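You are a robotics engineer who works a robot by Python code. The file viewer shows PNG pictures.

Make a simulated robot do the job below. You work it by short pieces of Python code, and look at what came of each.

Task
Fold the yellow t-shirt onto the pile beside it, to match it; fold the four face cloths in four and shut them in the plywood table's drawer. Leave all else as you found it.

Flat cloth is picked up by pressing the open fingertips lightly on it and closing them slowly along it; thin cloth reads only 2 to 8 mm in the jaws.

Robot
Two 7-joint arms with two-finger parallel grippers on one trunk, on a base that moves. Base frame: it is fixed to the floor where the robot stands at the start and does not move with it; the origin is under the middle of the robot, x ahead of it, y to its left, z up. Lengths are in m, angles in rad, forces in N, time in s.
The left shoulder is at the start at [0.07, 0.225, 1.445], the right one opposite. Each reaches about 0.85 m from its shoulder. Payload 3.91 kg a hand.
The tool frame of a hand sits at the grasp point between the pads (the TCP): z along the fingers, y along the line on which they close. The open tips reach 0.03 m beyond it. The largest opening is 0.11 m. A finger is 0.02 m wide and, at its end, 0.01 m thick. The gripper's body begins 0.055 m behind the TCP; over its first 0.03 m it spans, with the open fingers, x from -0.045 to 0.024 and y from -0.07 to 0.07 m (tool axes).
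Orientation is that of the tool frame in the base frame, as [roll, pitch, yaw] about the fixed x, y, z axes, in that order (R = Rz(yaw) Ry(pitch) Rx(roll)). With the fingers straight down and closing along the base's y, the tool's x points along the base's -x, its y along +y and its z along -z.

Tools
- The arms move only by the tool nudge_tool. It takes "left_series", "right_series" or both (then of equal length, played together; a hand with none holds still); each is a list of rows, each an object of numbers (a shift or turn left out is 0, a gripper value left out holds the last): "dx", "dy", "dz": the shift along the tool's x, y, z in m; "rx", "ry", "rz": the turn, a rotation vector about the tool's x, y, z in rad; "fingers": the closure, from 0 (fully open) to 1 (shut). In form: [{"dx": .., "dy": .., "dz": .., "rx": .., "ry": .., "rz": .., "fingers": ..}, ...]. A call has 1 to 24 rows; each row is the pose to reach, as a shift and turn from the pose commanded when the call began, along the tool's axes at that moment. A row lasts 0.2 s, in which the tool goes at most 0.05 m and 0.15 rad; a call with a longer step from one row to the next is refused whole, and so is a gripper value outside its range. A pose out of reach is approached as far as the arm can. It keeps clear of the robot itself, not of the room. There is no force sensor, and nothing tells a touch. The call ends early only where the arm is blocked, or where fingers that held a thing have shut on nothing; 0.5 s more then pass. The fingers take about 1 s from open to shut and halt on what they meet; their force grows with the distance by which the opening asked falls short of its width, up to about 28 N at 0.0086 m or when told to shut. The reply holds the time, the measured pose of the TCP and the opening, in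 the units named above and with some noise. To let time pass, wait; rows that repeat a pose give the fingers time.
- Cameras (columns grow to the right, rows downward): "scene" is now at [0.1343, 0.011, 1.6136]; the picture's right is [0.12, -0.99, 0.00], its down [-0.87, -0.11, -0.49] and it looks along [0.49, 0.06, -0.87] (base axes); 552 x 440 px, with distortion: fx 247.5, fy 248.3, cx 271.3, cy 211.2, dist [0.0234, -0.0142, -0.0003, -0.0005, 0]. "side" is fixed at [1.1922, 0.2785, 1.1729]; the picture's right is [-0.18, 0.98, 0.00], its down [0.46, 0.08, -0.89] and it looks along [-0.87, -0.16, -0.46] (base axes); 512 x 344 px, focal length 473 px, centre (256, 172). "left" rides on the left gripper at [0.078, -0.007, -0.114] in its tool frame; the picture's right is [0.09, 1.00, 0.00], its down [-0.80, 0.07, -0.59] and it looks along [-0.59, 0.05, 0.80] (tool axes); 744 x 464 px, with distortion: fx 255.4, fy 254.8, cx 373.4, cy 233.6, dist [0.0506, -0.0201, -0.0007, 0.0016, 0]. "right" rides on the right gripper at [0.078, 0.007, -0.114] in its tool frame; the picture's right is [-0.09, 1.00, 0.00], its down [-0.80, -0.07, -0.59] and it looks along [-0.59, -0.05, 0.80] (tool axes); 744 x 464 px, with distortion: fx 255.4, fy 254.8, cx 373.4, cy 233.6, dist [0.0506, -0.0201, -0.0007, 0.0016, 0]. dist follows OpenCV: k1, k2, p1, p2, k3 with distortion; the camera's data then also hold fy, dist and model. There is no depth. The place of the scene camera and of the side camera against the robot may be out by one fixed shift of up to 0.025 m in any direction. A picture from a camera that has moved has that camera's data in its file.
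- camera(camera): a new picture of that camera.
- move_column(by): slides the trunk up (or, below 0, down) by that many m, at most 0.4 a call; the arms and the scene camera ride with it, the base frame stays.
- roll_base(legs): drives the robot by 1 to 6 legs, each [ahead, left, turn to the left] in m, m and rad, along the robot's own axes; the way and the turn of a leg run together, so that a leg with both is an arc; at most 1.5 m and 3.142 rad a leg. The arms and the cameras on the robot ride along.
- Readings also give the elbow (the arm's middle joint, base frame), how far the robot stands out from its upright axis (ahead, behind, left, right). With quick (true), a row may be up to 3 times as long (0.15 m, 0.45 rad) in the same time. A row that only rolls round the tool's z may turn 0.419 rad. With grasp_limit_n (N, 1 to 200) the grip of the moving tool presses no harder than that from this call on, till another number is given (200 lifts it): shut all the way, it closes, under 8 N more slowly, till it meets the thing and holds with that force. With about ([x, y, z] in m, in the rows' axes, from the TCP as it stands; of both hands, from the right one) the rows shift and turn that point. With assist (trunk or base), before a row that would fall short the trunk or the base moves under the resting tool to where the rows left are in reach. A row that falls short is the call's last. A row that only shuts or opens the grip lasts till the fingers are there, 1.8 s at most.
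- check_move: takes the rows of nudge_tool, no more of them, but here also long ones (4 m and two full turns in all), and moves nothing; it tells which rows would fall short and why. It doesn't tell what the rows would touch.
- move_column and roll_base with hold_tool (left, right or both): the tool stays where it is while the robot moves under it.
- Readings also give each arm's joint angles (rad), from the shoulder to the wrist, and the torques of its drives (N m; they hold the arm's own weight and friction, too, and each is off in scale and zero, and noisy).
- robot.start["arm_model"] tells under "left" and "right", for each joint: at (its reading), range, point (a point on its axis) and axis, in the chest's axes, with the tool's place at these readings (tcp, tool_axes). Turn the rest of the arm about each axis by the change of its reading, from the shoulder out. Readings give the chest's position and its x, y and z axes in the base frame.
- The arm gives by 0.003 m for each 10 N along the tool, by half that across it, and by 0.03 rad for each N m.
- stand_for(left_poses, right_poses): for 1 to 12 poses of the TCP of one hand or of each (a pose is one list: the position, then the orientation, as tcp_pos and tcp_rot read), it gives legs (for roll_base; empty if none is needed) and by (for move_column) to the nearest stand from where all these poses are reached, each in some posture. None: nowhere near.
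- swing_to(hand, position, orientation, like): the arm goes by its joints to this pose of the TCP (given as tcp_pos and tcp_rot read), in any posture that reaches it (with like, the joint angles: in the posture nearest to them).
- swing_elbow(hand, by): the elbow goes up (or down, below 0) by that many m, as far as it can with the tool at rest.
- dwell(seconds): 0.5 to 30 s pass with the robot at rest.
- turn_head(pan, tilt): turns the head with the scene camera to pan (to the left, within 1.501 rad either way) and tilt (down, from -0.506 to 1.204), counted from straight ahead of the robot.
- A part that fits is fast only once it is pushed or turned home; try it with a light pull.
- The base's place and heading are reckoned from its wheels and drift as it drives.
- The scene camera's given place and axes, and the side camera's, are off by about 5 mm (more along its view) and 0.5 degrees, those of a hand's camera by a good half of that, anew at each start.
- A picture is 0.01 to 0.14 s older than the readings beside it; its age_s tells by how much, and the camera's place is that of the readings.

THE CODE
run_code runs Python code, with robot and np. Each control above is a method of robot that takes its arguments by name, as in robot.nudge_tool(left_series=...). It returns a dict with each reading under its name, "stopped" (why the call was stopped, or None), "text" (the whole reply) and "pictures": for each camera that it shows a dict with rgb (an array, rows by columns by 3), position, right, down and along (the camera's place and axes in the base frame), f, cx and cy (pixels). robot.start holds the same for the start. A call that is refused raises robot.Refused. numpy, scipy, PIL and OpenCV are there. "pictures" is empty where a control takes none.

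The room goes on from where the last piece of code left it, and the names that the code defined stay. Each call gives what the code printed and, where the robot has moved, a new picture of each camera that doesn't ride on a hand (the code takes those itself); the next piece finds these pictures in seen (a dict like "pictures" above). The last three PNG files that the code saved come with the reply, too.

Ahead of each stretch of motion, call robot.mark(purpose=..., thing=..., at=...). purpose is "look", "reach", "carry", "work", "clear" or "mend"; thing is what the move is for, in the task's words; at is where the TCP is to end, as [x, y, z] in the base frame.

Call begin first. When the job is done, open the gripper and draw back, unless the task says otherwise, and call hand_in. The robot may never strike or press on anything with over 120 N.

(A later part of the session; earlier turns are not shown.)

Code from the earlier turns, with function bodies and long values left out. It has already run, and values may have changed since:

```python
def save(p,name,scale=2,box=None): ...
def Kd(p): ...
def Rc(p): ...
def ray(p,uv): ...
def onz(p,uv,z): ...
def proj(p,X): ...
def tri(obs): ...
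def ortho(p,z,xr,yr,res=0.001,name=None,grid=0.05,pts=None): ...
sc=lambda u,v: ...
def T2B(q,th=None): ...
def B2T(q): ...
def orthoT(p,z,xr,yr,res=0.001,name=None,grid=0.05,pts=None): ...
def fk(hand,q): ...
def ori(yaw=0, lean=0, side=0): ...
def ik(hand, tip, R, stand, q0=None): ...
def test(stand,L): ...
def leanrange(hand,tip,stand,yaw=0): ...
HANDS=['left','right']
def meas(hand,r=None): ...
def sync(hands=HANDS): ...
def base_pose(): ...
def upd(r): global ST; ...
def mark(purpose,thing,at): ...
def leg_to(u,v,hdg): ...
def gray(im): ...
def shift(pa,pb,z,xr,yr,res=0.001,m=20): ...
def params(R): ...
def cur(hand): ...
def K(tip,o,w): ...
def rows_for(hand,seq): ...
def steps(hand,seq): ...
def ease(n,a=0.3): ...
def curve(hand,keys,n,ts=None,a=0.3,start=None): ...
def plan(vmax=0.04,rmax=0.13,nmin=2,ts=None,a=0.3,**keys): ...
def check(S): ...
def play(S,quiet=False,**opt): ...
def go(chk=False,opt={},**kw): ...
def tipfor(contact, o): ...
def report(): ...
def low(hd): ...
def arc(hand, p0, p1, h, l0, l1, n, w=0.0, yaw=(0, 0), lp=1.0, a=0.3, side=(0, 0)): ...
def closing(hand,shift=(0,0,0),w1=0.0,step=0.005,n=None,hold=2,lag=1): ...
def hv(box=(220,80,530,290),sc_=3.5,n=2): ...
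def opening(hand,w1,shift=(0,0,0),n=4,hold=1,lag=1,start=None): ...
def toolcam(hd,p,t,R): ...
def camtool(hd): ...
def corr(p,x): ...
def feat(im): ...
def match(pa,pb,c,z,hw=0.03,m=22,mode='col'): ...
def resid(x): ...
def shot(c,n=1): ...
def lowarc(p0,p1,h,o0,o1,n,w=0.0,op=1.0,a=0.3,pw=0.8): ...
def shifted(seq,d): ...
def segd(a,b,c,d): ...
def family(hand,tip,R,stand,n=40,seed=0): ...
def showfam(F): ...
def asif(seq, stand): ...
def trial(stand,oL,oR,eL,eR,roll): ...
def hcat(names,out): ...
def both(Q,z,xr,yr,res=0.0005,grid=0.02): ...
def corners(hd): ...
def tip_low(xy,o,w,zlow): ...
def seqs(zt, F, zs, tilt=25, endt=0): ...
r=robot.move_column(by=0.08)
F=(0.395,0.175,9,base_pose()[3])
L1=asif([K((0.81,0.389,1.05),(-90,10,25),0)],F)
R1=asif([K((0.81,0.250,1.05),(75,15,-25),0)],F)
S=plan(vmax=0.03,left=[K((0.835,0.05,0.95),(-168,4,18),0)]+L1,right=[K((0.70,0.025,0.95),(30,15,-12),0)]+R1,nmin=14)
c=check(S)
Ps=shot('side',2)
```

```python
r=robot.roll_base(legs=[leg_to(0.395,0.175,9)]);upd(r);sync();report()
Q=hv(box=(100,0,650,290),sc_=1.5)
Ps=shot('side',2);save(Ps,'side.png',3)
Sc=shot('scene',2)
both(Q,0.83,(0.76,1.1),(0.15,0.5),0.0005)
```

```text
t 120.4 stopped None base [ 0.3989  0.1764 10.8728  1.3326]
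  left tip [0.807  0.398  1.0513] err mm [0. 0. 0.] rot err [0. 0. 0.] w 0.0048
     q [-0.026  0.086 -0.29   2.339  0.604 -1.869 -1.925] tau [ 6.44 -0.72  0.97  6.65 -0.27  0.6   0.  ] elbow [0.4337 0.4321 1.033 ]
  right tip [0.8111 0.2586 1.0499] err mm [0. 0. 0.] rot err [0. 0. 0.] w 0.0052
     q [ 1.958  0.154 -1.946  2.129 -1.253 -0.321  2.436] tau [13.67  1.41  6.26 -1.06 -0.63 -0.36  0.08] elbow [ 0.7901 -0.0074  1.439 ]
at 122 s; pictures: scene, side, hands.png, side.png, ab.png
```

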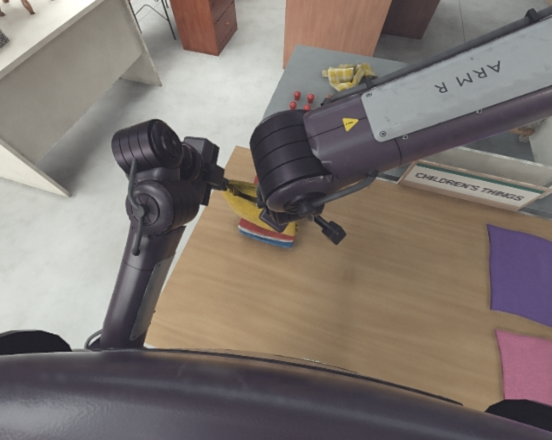

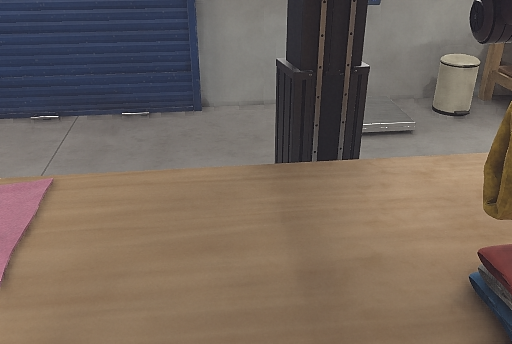

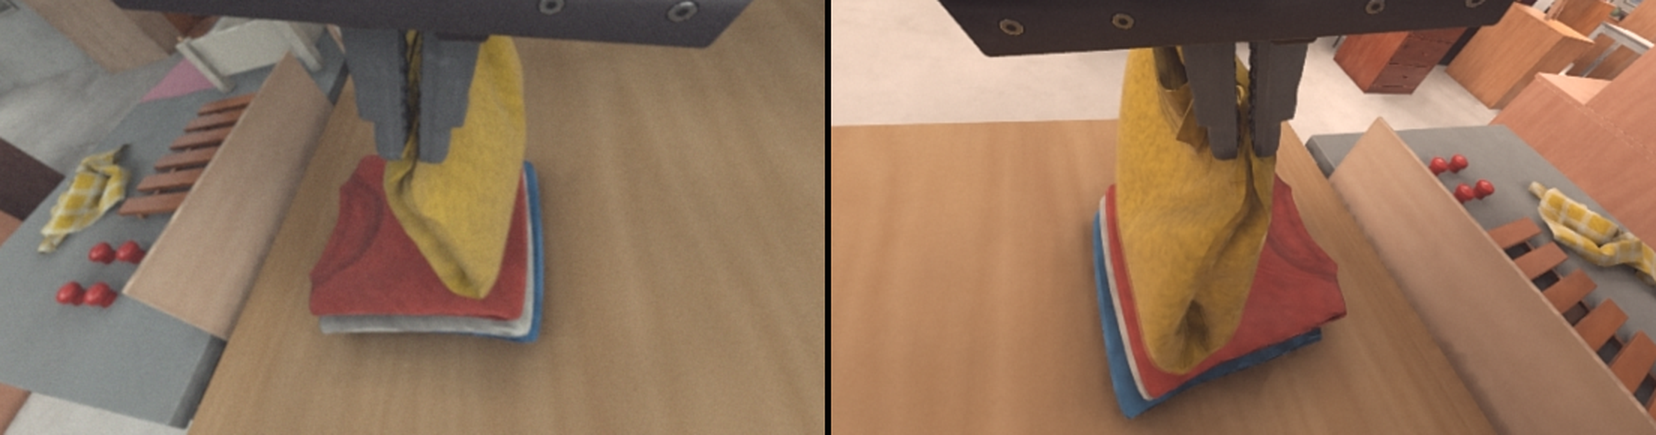

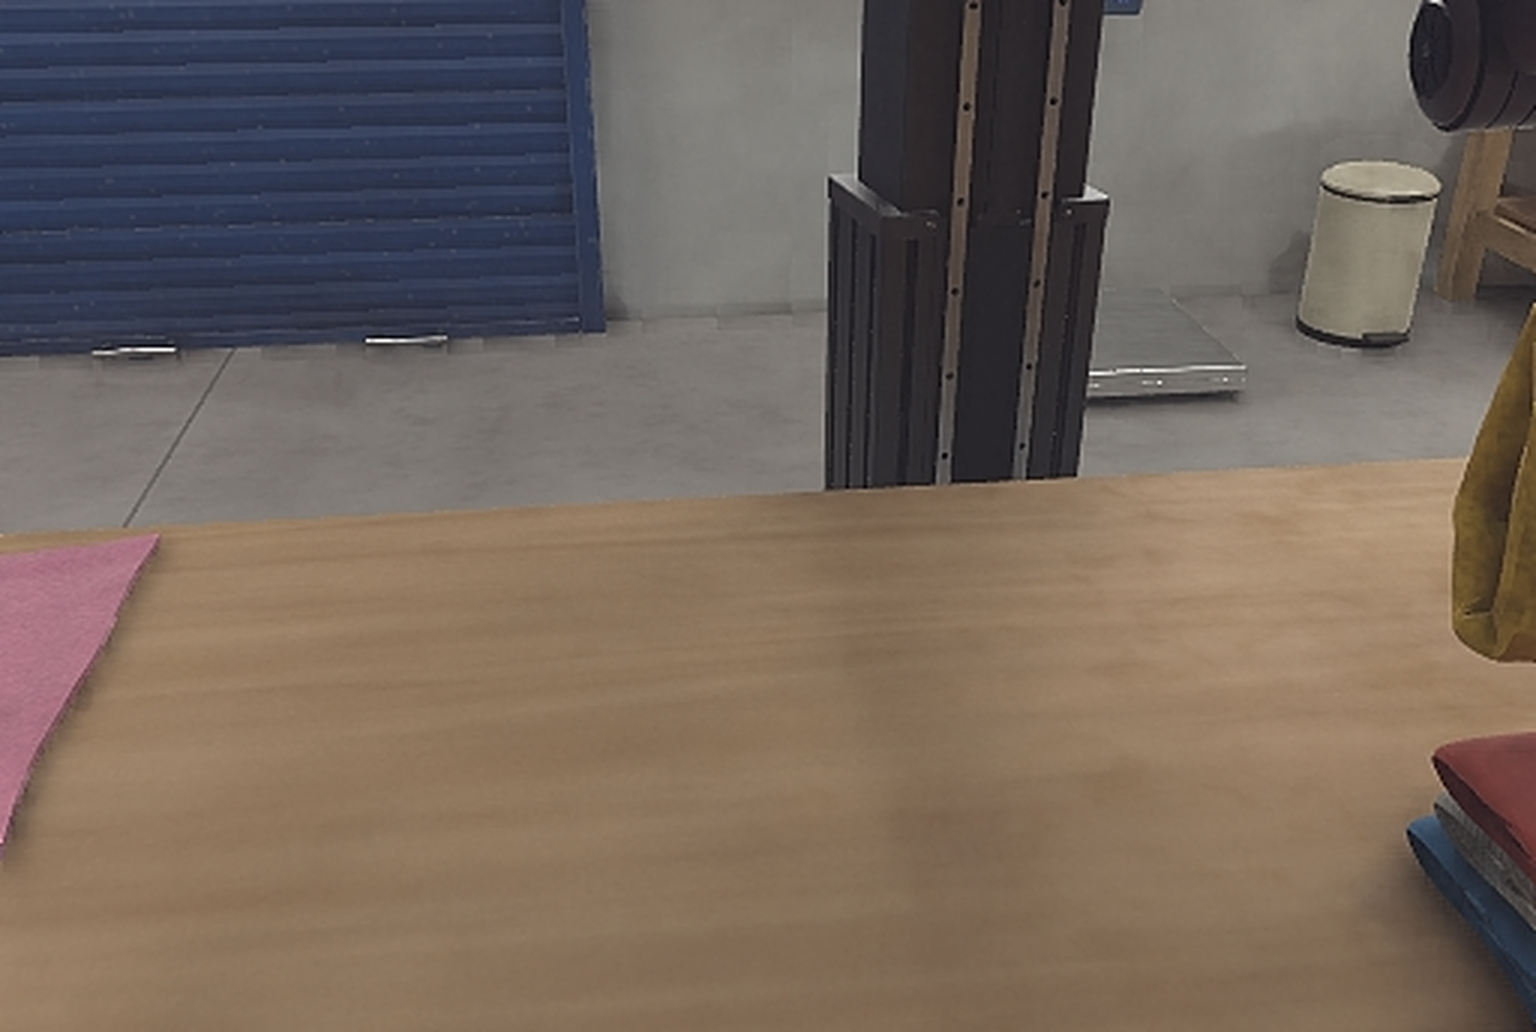

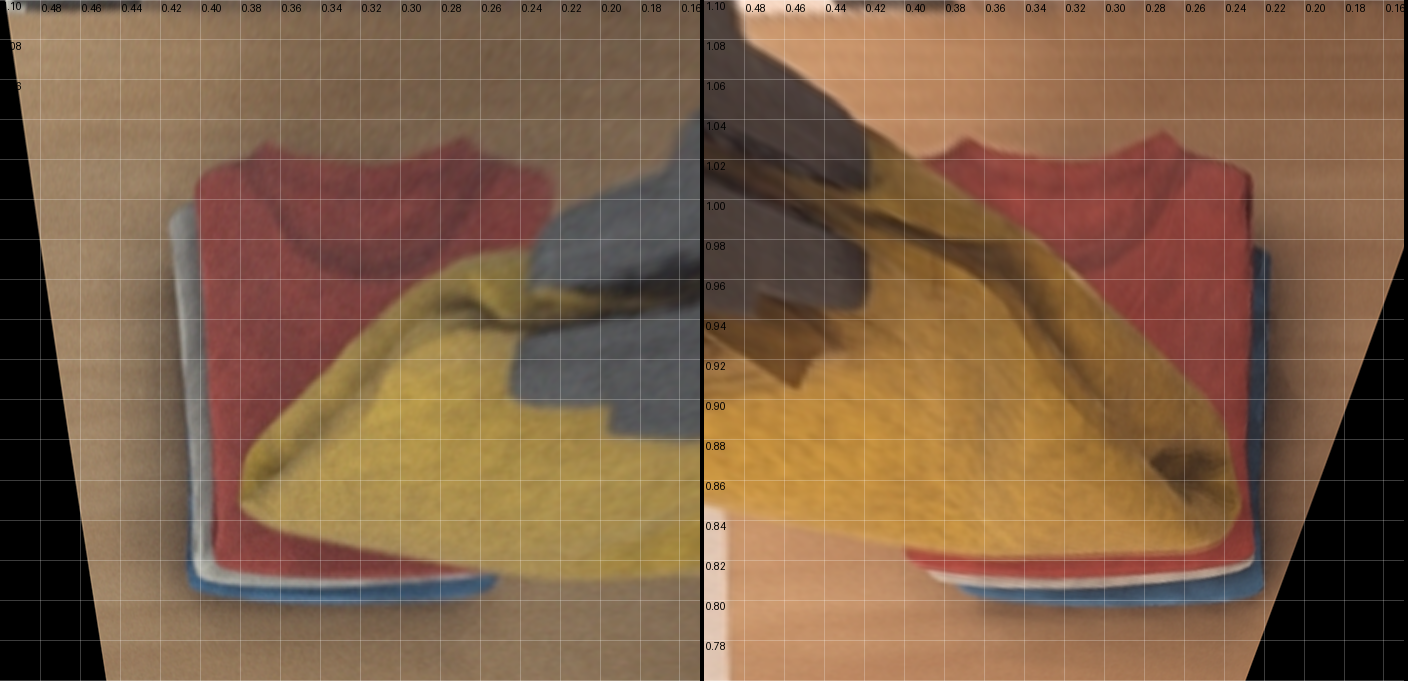

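```python
KL=[K((0.787,0.399,1.014),(-90,10,24),0),K((0.84,0.397,0.992),(-90,10,19),0),K((0.918,0.393,0.945),(-90,8,10),0),K((0.968,0.390,0.885),(-90,6,3),0)]
KR=[K((0.787,0.261,1.014),(75,15,-24),0),K((0.84,0.259,0.992),(73,15,-19),0),K((0.918,0.256,0.945),(68,13,-10),0),K((0.972,0.253,0.885),(62,11,-3),0)]
S=plan(vmax=0.02,left=KL,right=KR,nmin=18,a=0.2);print(len(S['left']))
E=dict(left=S['left']+[K((0.984,0.389,0.85),(-90,5,0),0),K((1.02,0.389,0.86),(-90,5,5),0)],right=S['right']+[K((0.989,0.253,0.85),(60,10,0),0),K((1.02,0.245,0.86),(60,10,-5),0)])
c=check(E)
if 'every row' in c['text']:
    play(S)
    Q=hv(box=(100,0,650,290),sc_=1.5)
    both(Q,0.84,(0.76,1.1),(0.15,0.5),0.0005)
```

```text
20
check: every row is in reach
t 127.6 stopped None base [ 0.3989  0.1764 10.9874  1.3328]
  left tip [0.9677 0.3892 0.885 ] err mm [-0.3 -0.8  0. ] rot err [-0.    -0.005  0.004] w 0.0047
     q [ 0.518 -0.173 -0.147  1.15   0.443 -1.63  -1.983] tau [15.98 -3.67 -0.63  7.24 -0.17  0.2  -0.07] elbow [0.5963 0.3863 1.087 ]
  right tip [0.972  0.2527 0.8852] err mm [-0.  -0.3  0.2] rot err [-0.001 -0.003 -0.   ] w 0.0051
     q [ 1.559  0.169 -2.14   1.218 -0.846  0.075  1.806] tau [18.57  1.09  6.42 -1.75  0.25 -0.09  0.09] elbow [ 0.8091 -0.0099  1.319 ]
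at 128 s; pictures: scene, side, hands.png, ab.png
```

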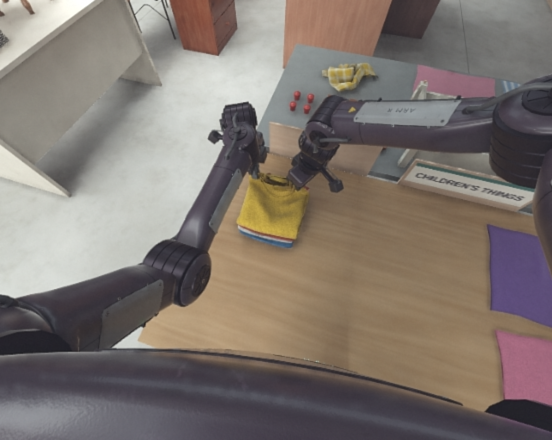

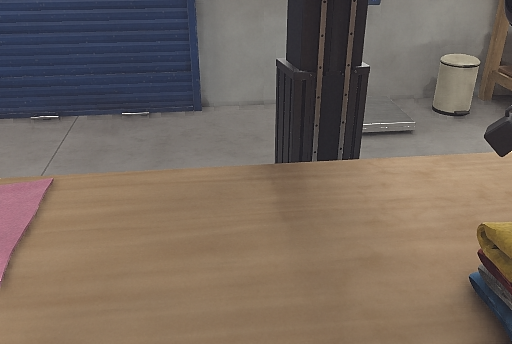

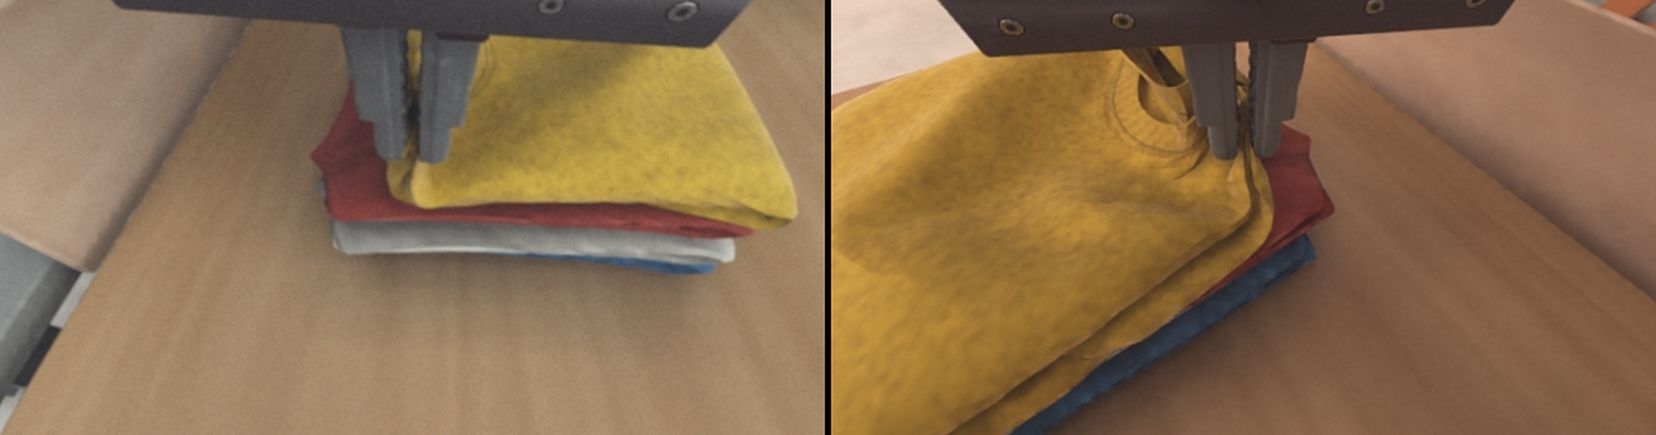

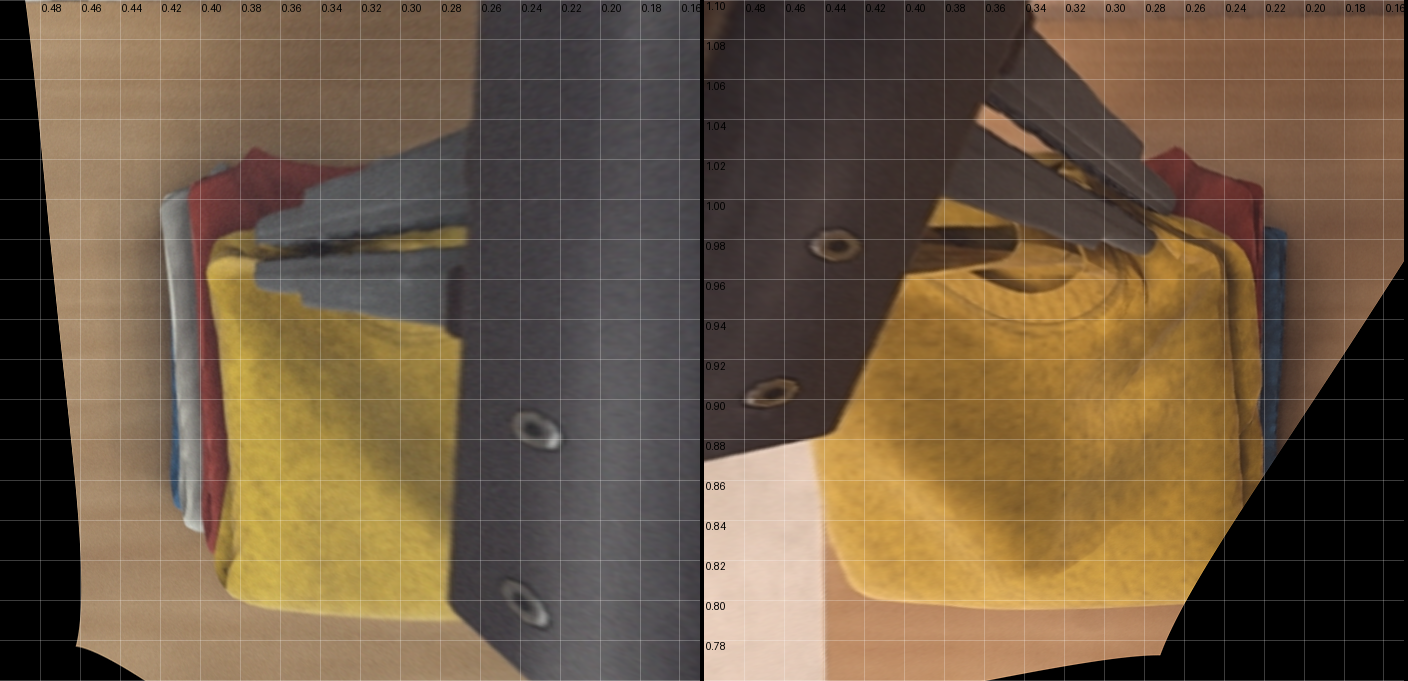

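```python
eL=(-90,5,0);eR=(62,10,0)
S=plan(left=[K((0.983,0.389,0.851),eL,0)],right=[K((0.988,0.253,0.852),eR,0)],nmin=4)
yr=np.array([np.sin(np.radians(62)),-np.cos(np.radians(62)),0])
S['left']+=opening('left',0.03,(0.013,0,0),n=3,hold=1,start=S['left'][-1]);S['right']+=opening('right',0.03,0.013*yr,n=3,hold=1,start=S['right'][-1])
S['left']+=curve('left',[K((1.02,0.389,0.849),(-90,5,5),0.03),K((1.042,0.391,0.853),(-90,5,10),0.03),K((1.04,0.41,0.90),(-90,5,14),0.03)],10,start=S['left'][-1],a=0.2)
S['right']+=curve('right',[K((1.021,0.24,0.85),(64,10,-5),0.03),K((1.04,0.232,0.854),(66,10,-10),0.03),K((1.035,0.21,0.90),(68,10,-14),0.03)],10,start=S['right'][-1],a=0.2)
c=check(S);assert 'every row' in c['text']
mark('clear','yellow t-shirt',(1.035,0.41,0.93))
play(S)
Q=hv(box=(100,0,650,290),sc_=1.5)
both(Q,0.85,(0.76,1.1),(0.15,0.5),0.0005)
Sc=shot('scene',3);save(Sc,'a.png',8,(215,140,335,260))
```

```text
check: every row is in reach
t 140.4 stopped None base [ 0.3989  0.1764 10.9874  1.3322]
  left tip [1.0408 0.4094 0.8995] err mm [ 0.8 -0.6 -0.5] rot err [ 0.001 -0.    -0.002] w 0.0299
     q [ 0.654 -0.22  -0.01   0.983  0.391 -1.389 -2.021] tau [17.65 -3.74 -1.55  7.62 -0.34  0.36 -0.11] elbow [0.6285 0.3821 1.112 ]
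  right tip [1.0344 0.2102 0.9006] err mm [-0.6  0.2  0.6] rot err [-0.    -0.002 -0.004] w 0.0302
     q [ 1.593  0.197 -2.18   1.173 -0.85  -0.017  1.653] tau [19.89  0.06  6.36 -2.13  0.17 -0.34  0.15] elbow [ 0.8098 -0.0184  1.328 ]
at 140 s; pictures: scene, side, hands.png, ab.png, a.png
```

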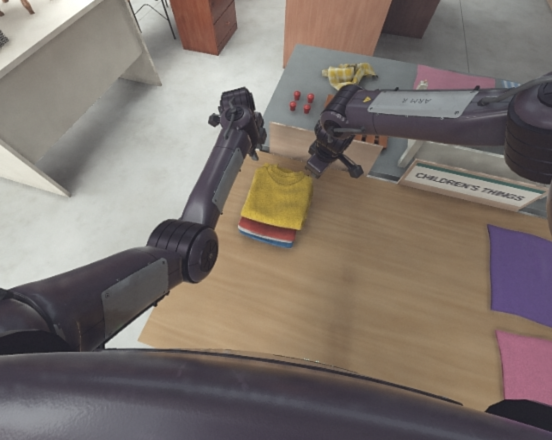

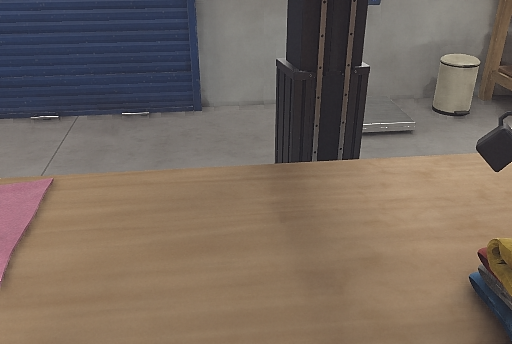

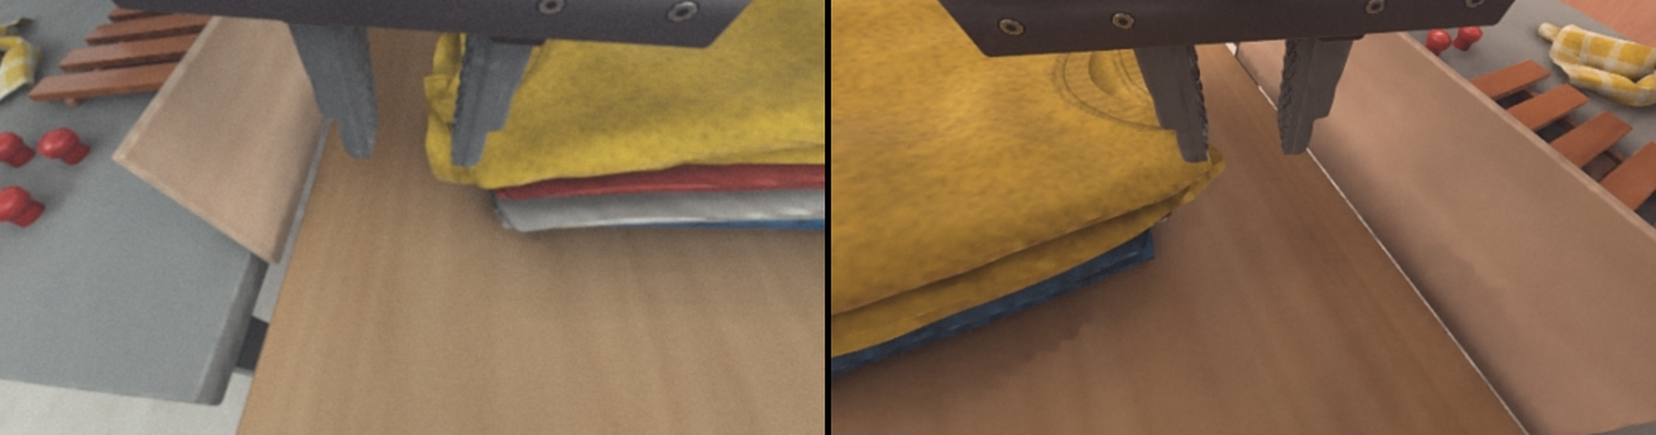

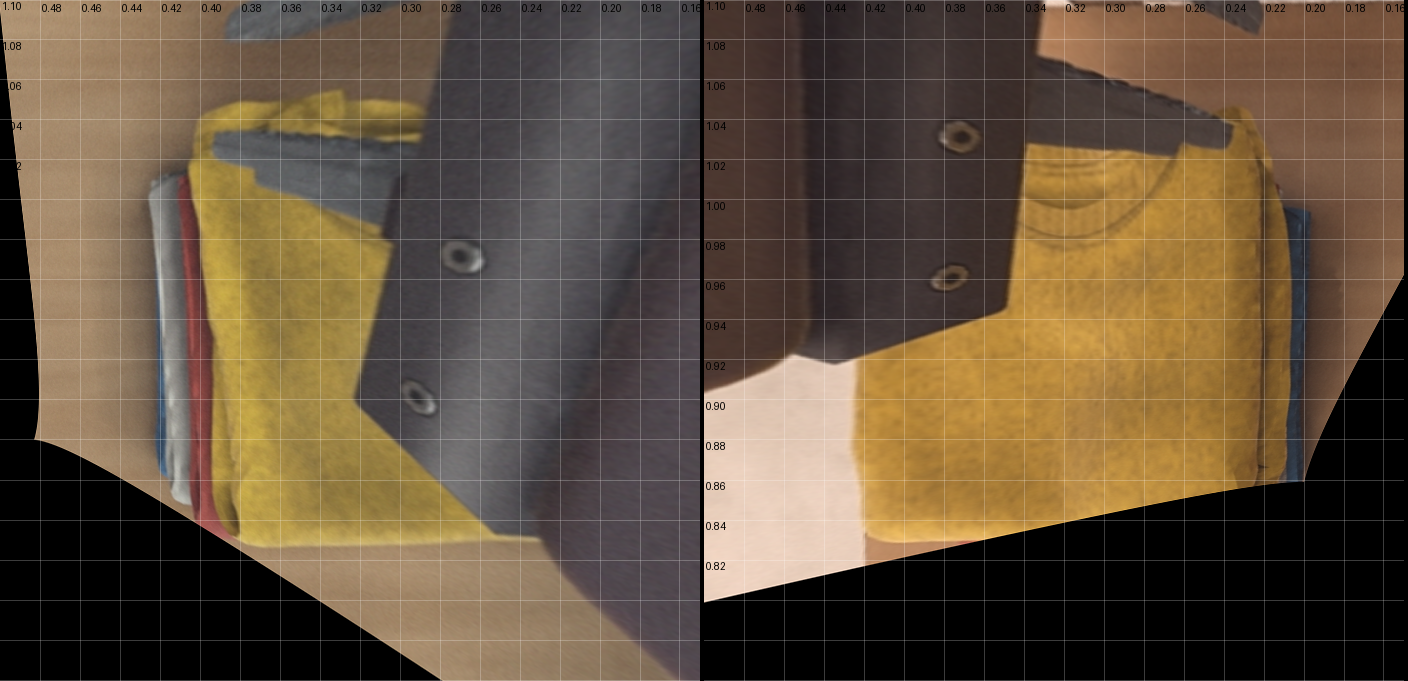

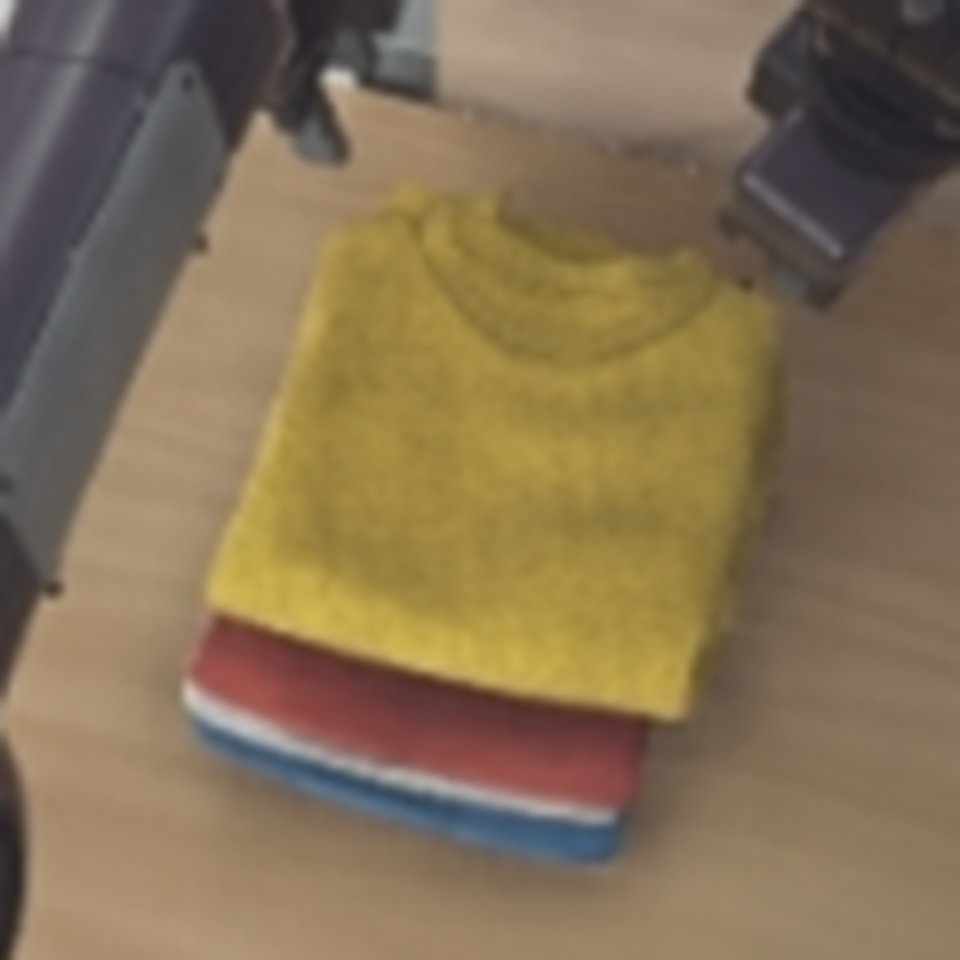

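```python
pL=(-90,3,18);pR=(85,5,-18)
S=plan(vmax=0.02,left=[K((1.075,0.392,0.875),pL,0.012),K((1.078,0.388,0.83),pL,0.012),K((1.062,0.388,0.825),pL,0.012),K((1.040,0.388,0.826),pL,0.012)],
       right=[K((1.075,0.228,0.875),pR,0.012),K((1.078,0.236,0.83),pR,0.012),K((1.062,0.236,0.825),pR,0.012),K((1.040,0.236,0.826),pR,0.012)],nmin=18,ts=[0,0.28,0.52,0.68,1],a=0.15)
c=check(S);assert 'every row' in c['text']
mark('mend','yellow t-shirt',(1.03,0.388,0.855))
play(S)
Q=hv(box=(100,0,650,290),sc_=1.5)
Sc=shot('scene',3);save(Sc,'a.png',8,(215,140,335,260))
Ps=shot('side',2);save(Ps,'side.png',8,(440,200,512,344))
```

```text
check: every row is in reach
t 145.0 stopped None base [ 0.3989  0.1764 10.9874  1.3324]
  left tip [1.0401 0.3877 0.8261] err mm [ 0.1 -0.3  0.1] rot err [-0.002  0.001 -0.   ] w 0.012
     q [ 0.588 -0.222 -0.03   0.855  0.229 -1.131 -1.85 ] tau [16.32 -3.99 -1.38  7.72 -0.22  0.32 -0.11] elbow [0.6137 0.3781 1.1   ]
  right tip [1.0403 0.2369 0.8259] err mm [ 0.3  0.9 -0.1] rot err [0.002 0.001 0.004] w 0.0121
     q [ 1.354  0.049 -2.122  0.845 -0.799 -0.077  1.21 ] tau [19.46 -0.87  4.96 -1.44  0.22 -0.23  0.14] elbow [0.7953 0.0245 1.258 ]
at 145 s; pictures: scene, side, hands.png, a.png, side.png
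```

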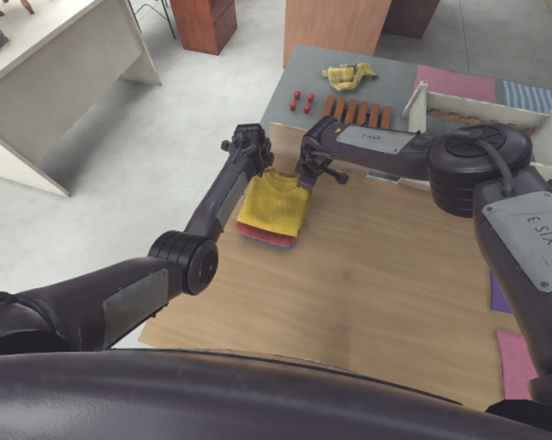

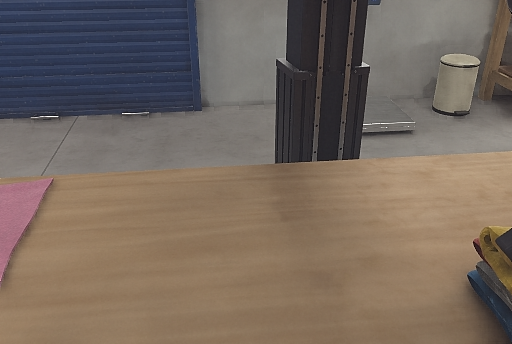

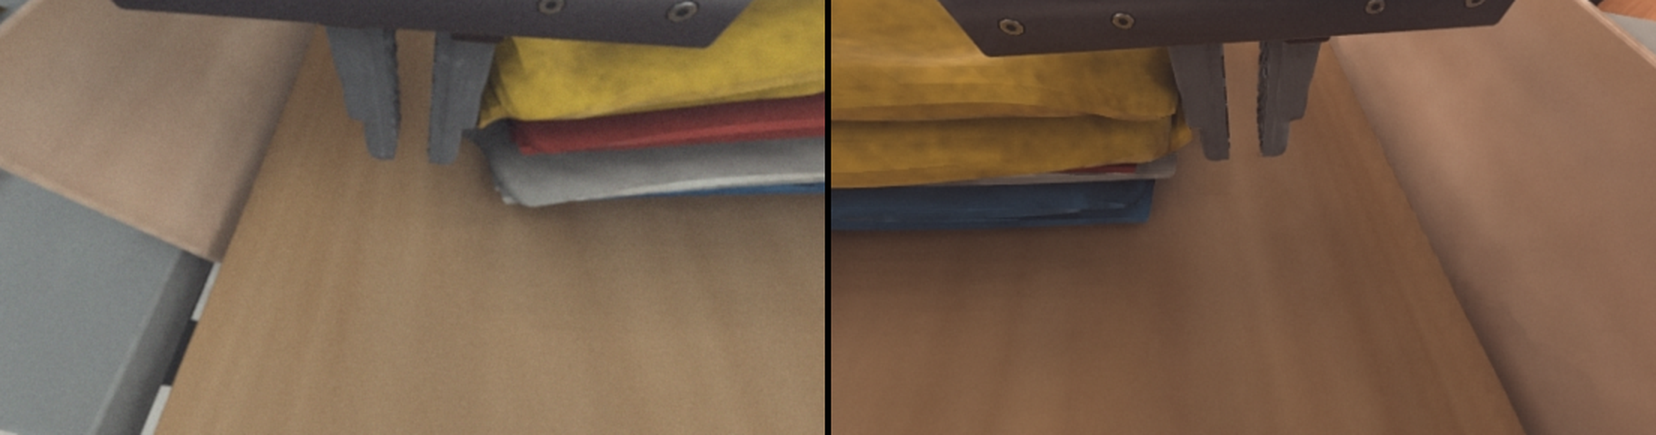

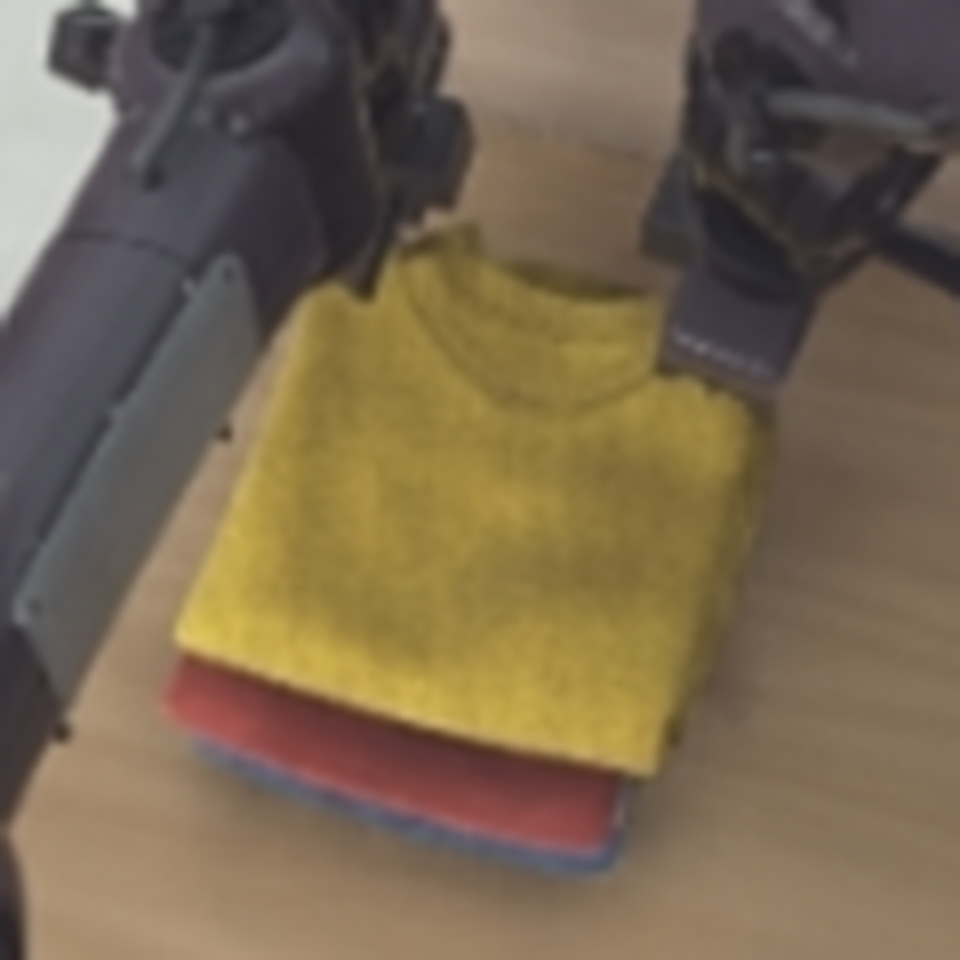

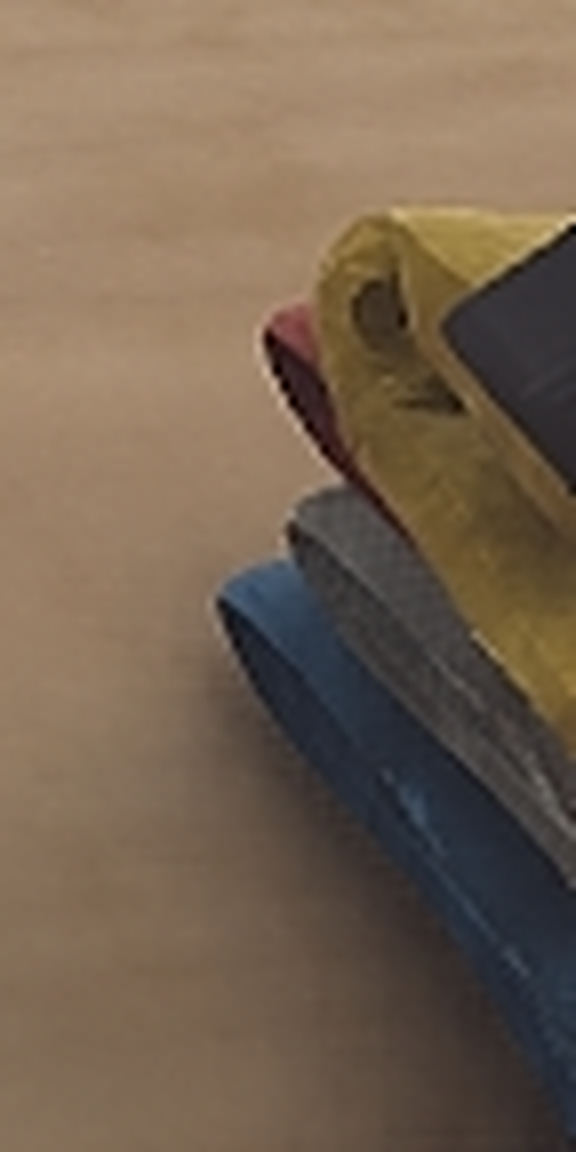

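```python
S=plan(vmax=0.03,left=[K((1.055,0.392,0.84),pL,0.012),K((1.045,0.41,0.895),(-90,8,18),0.02),K((0.94,0.43,0.93),(-90,15,15),0.03)],
       right=[K((1.055,0.232,0.84),pR,0.012),K((1.045,0.215,0.895),(85,10,-18),0.02),K((0.92,0.18,0.92),(88,18,-12),0.03)],nmin=12,a=0.2)
c=check(S);assert 'every row' in c['text']
mark('clear','yellow t-shirt',(0.93,0.437,0.958))
play(S)
Q=hv(box=(100,0,650,290),sc_=1.5)
both(Q,0.84,(0.74,1.1),(0.15,0.5),0.0005)
Sc=shot('scene',3);save(Sc,'a.png',8,(215,140,335,260))
```

```text
check: left hand would fall short: row 12 (row 12: the arm would meet the robot's body; short by 0.015 m and 0.017 rad; another posture of the arm reaches the last pose; with assist the robot looks for a place from which the rows are in reach)
Traceback (most recent call last):
  File "code65", line 4, in <module>
    c=check(S);assert 'every row' in c['text']
                      ^^^^^^^^^^^^^^^^^^^^^^^^
AssertionError
at 145 s; pictures: scene, side
```

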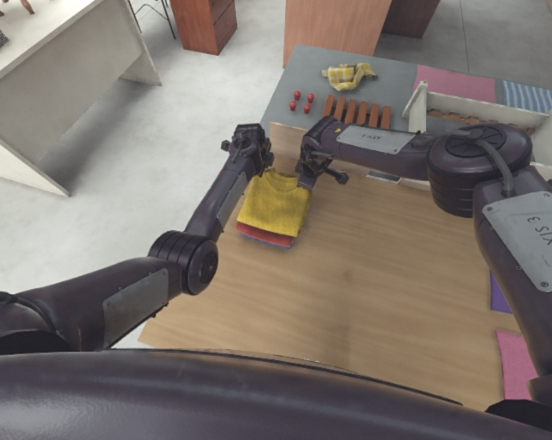

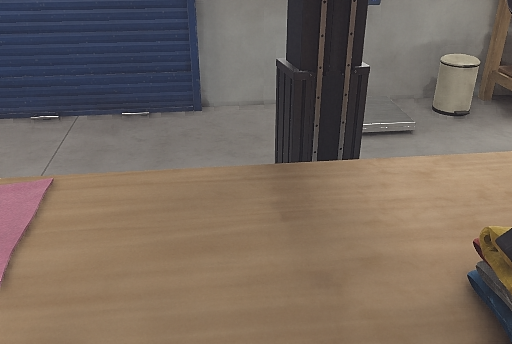

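```python
S=plan(vmax=0.03,left=[K((1.055,0.392,0.84),pL,0.012),K((1.045,0.41,0.895),(-90,5,20),0.02),K((0.94,0.43,0.92),(-80,5,25),0.03)],
       right=[K((1.055,0.232,0.84),pR,0.012),K((1.045,0.215,0.895),(85,10,-18),0.02),K((0.92,0.18,0.92),(88,18,-12),0.03)],nmin=12,a=0.2)
c=check(S);assert 'every row' in c['text']
mark('clear','yellow t-shirt',(0.93,0.437,0.948))
play(S)
Q=hv(box=(100,0,650,290),sc_=1.5)
both(Q,0.84,(0.74,1.1),(0.15,0.5),0.0005)
Sc=shot('scene',3);save(Sc,'a.png',8,(215,140,335,260))
```

```text
check: every row is in reach
t 149.3 stopped None base [ 0.3989  0.1764 10.9874  1.3326]
  left tip [0.9402 0.4301 0.9199] err mm [ 0.2  0.1 -0.1] rot err [ 0.001 -0.    -0.002] w 0.0289
     q [ 0.147 -0.086 -0.133  1.698  0.215 -1.405 -1.658] tau [11.71 -3.12 -0.3   7.6  -0.34  0.59 -0.11] elbow [0.4932 0.3938 1.04  ]
  right tip [0.9193 0.1798 0.9207] err mm [-0.7 -0.2  0.7] rot err [-0.    -0.002  0.001] w 0.0302
     q [ 1.574  0.668 -2.039  1.784 -0.75  -0.216  1.288] tau [15.62  0.17  7.81  0.61  0.58 -0.06  0.1 ] elbow [ 0.7839 -0.1557  1.324 ]
at 149 s; pictures: scene, side, hands.png, ab.png, a.png
```

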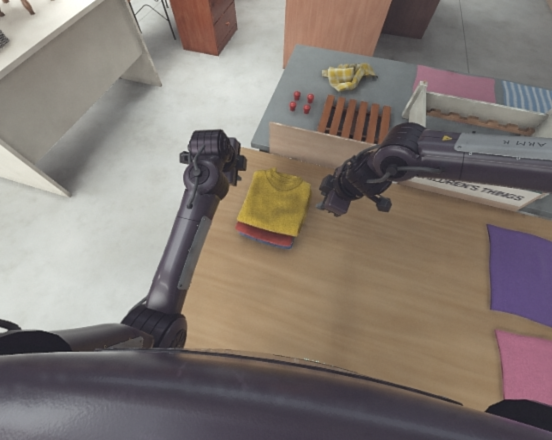

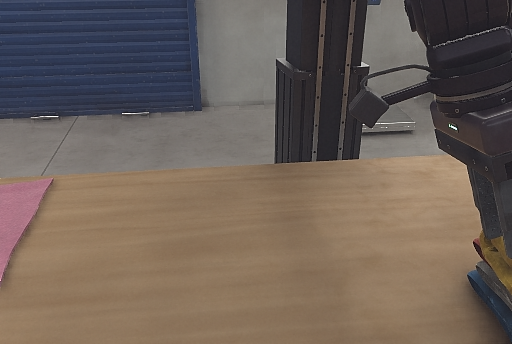

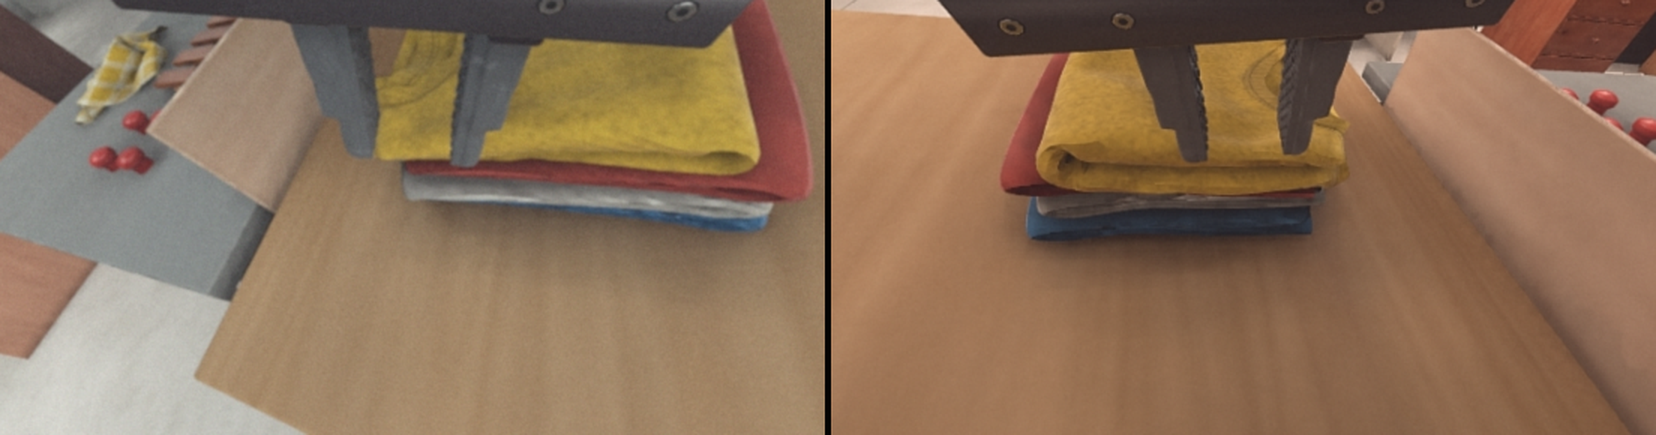

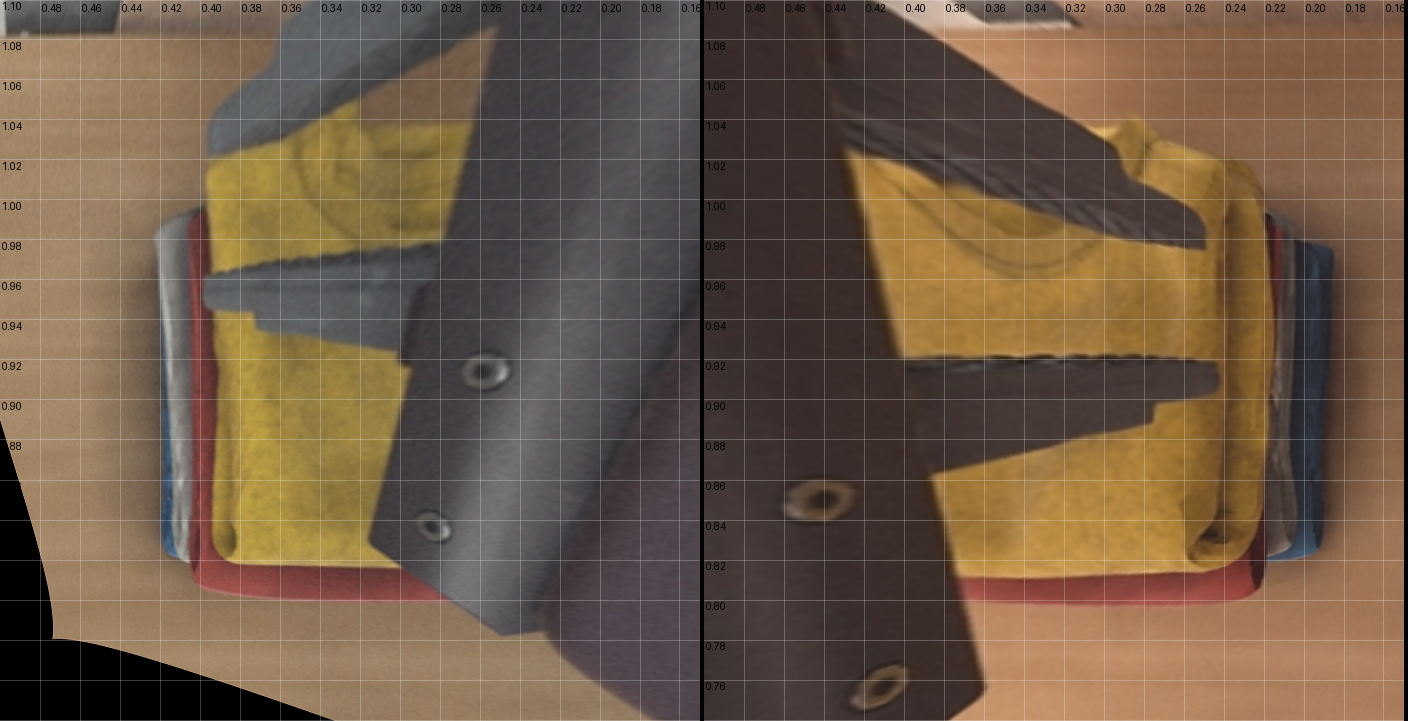

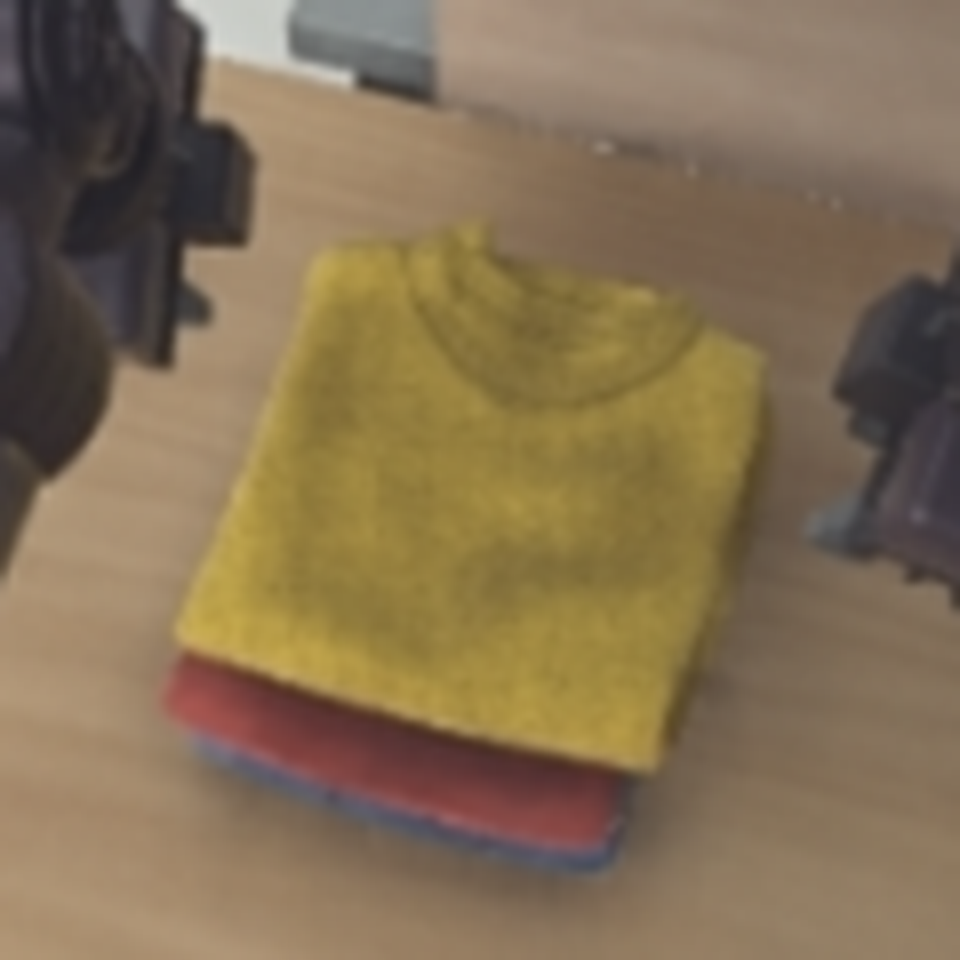

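```python
mark('reach','drawer',(0.42,-0.59,0.73))
lg=leg_to(0.0,-0.42,0);print(lg)
r=robot.roll_base(legs=[lg]);upd(r);sync();report()
Q={c:shot(c,3) for c in ['scene','left','right']}
orthoT(Q['scene'],0.783,(0.33,1.2),(-1.1,-0.1),0.0008,'o_scene.png',0.05)
save(Q['right'],'right.png',2);save(Q['left'],'left.png',2)
```

```text
[-0.4549127217318268, -0.556357918704904, -0.19176600267292998]
t 153.9 stopped None base [ 0.0029 -0.4264 -1.3885  1.3326]
  left tip [ 0.5809 -0.2911  0.9202] err mm [0. 0. 0.] rot err [0. 0. 0.] w 0.0289
     q [ 0.147 -0.086 -0.134  1.7    0.215 -1.405 -1.656] tau [11.58 -2.63 -0.19  7.76 -0.28  0.61 -0.09] elbow [ 0.1358 -0.2328  1.04  ]
  right tip [ 0.5089 -0.531   0.9202] err mm [0. 0. 0.] rot err [0. 0. 0.] w 0.0302
     q [ 1.573  0.668 -2.04   1.782 -0.749 -0.216  1.288] tau [15.22 -0.21  8.08  0.53  0.62 -0.03  0.1 ] elbow [ 0.307  -0.8305  1.324 ]
at 154 s; pictures: scene, side, o_scene.png, right.png, left.png
```

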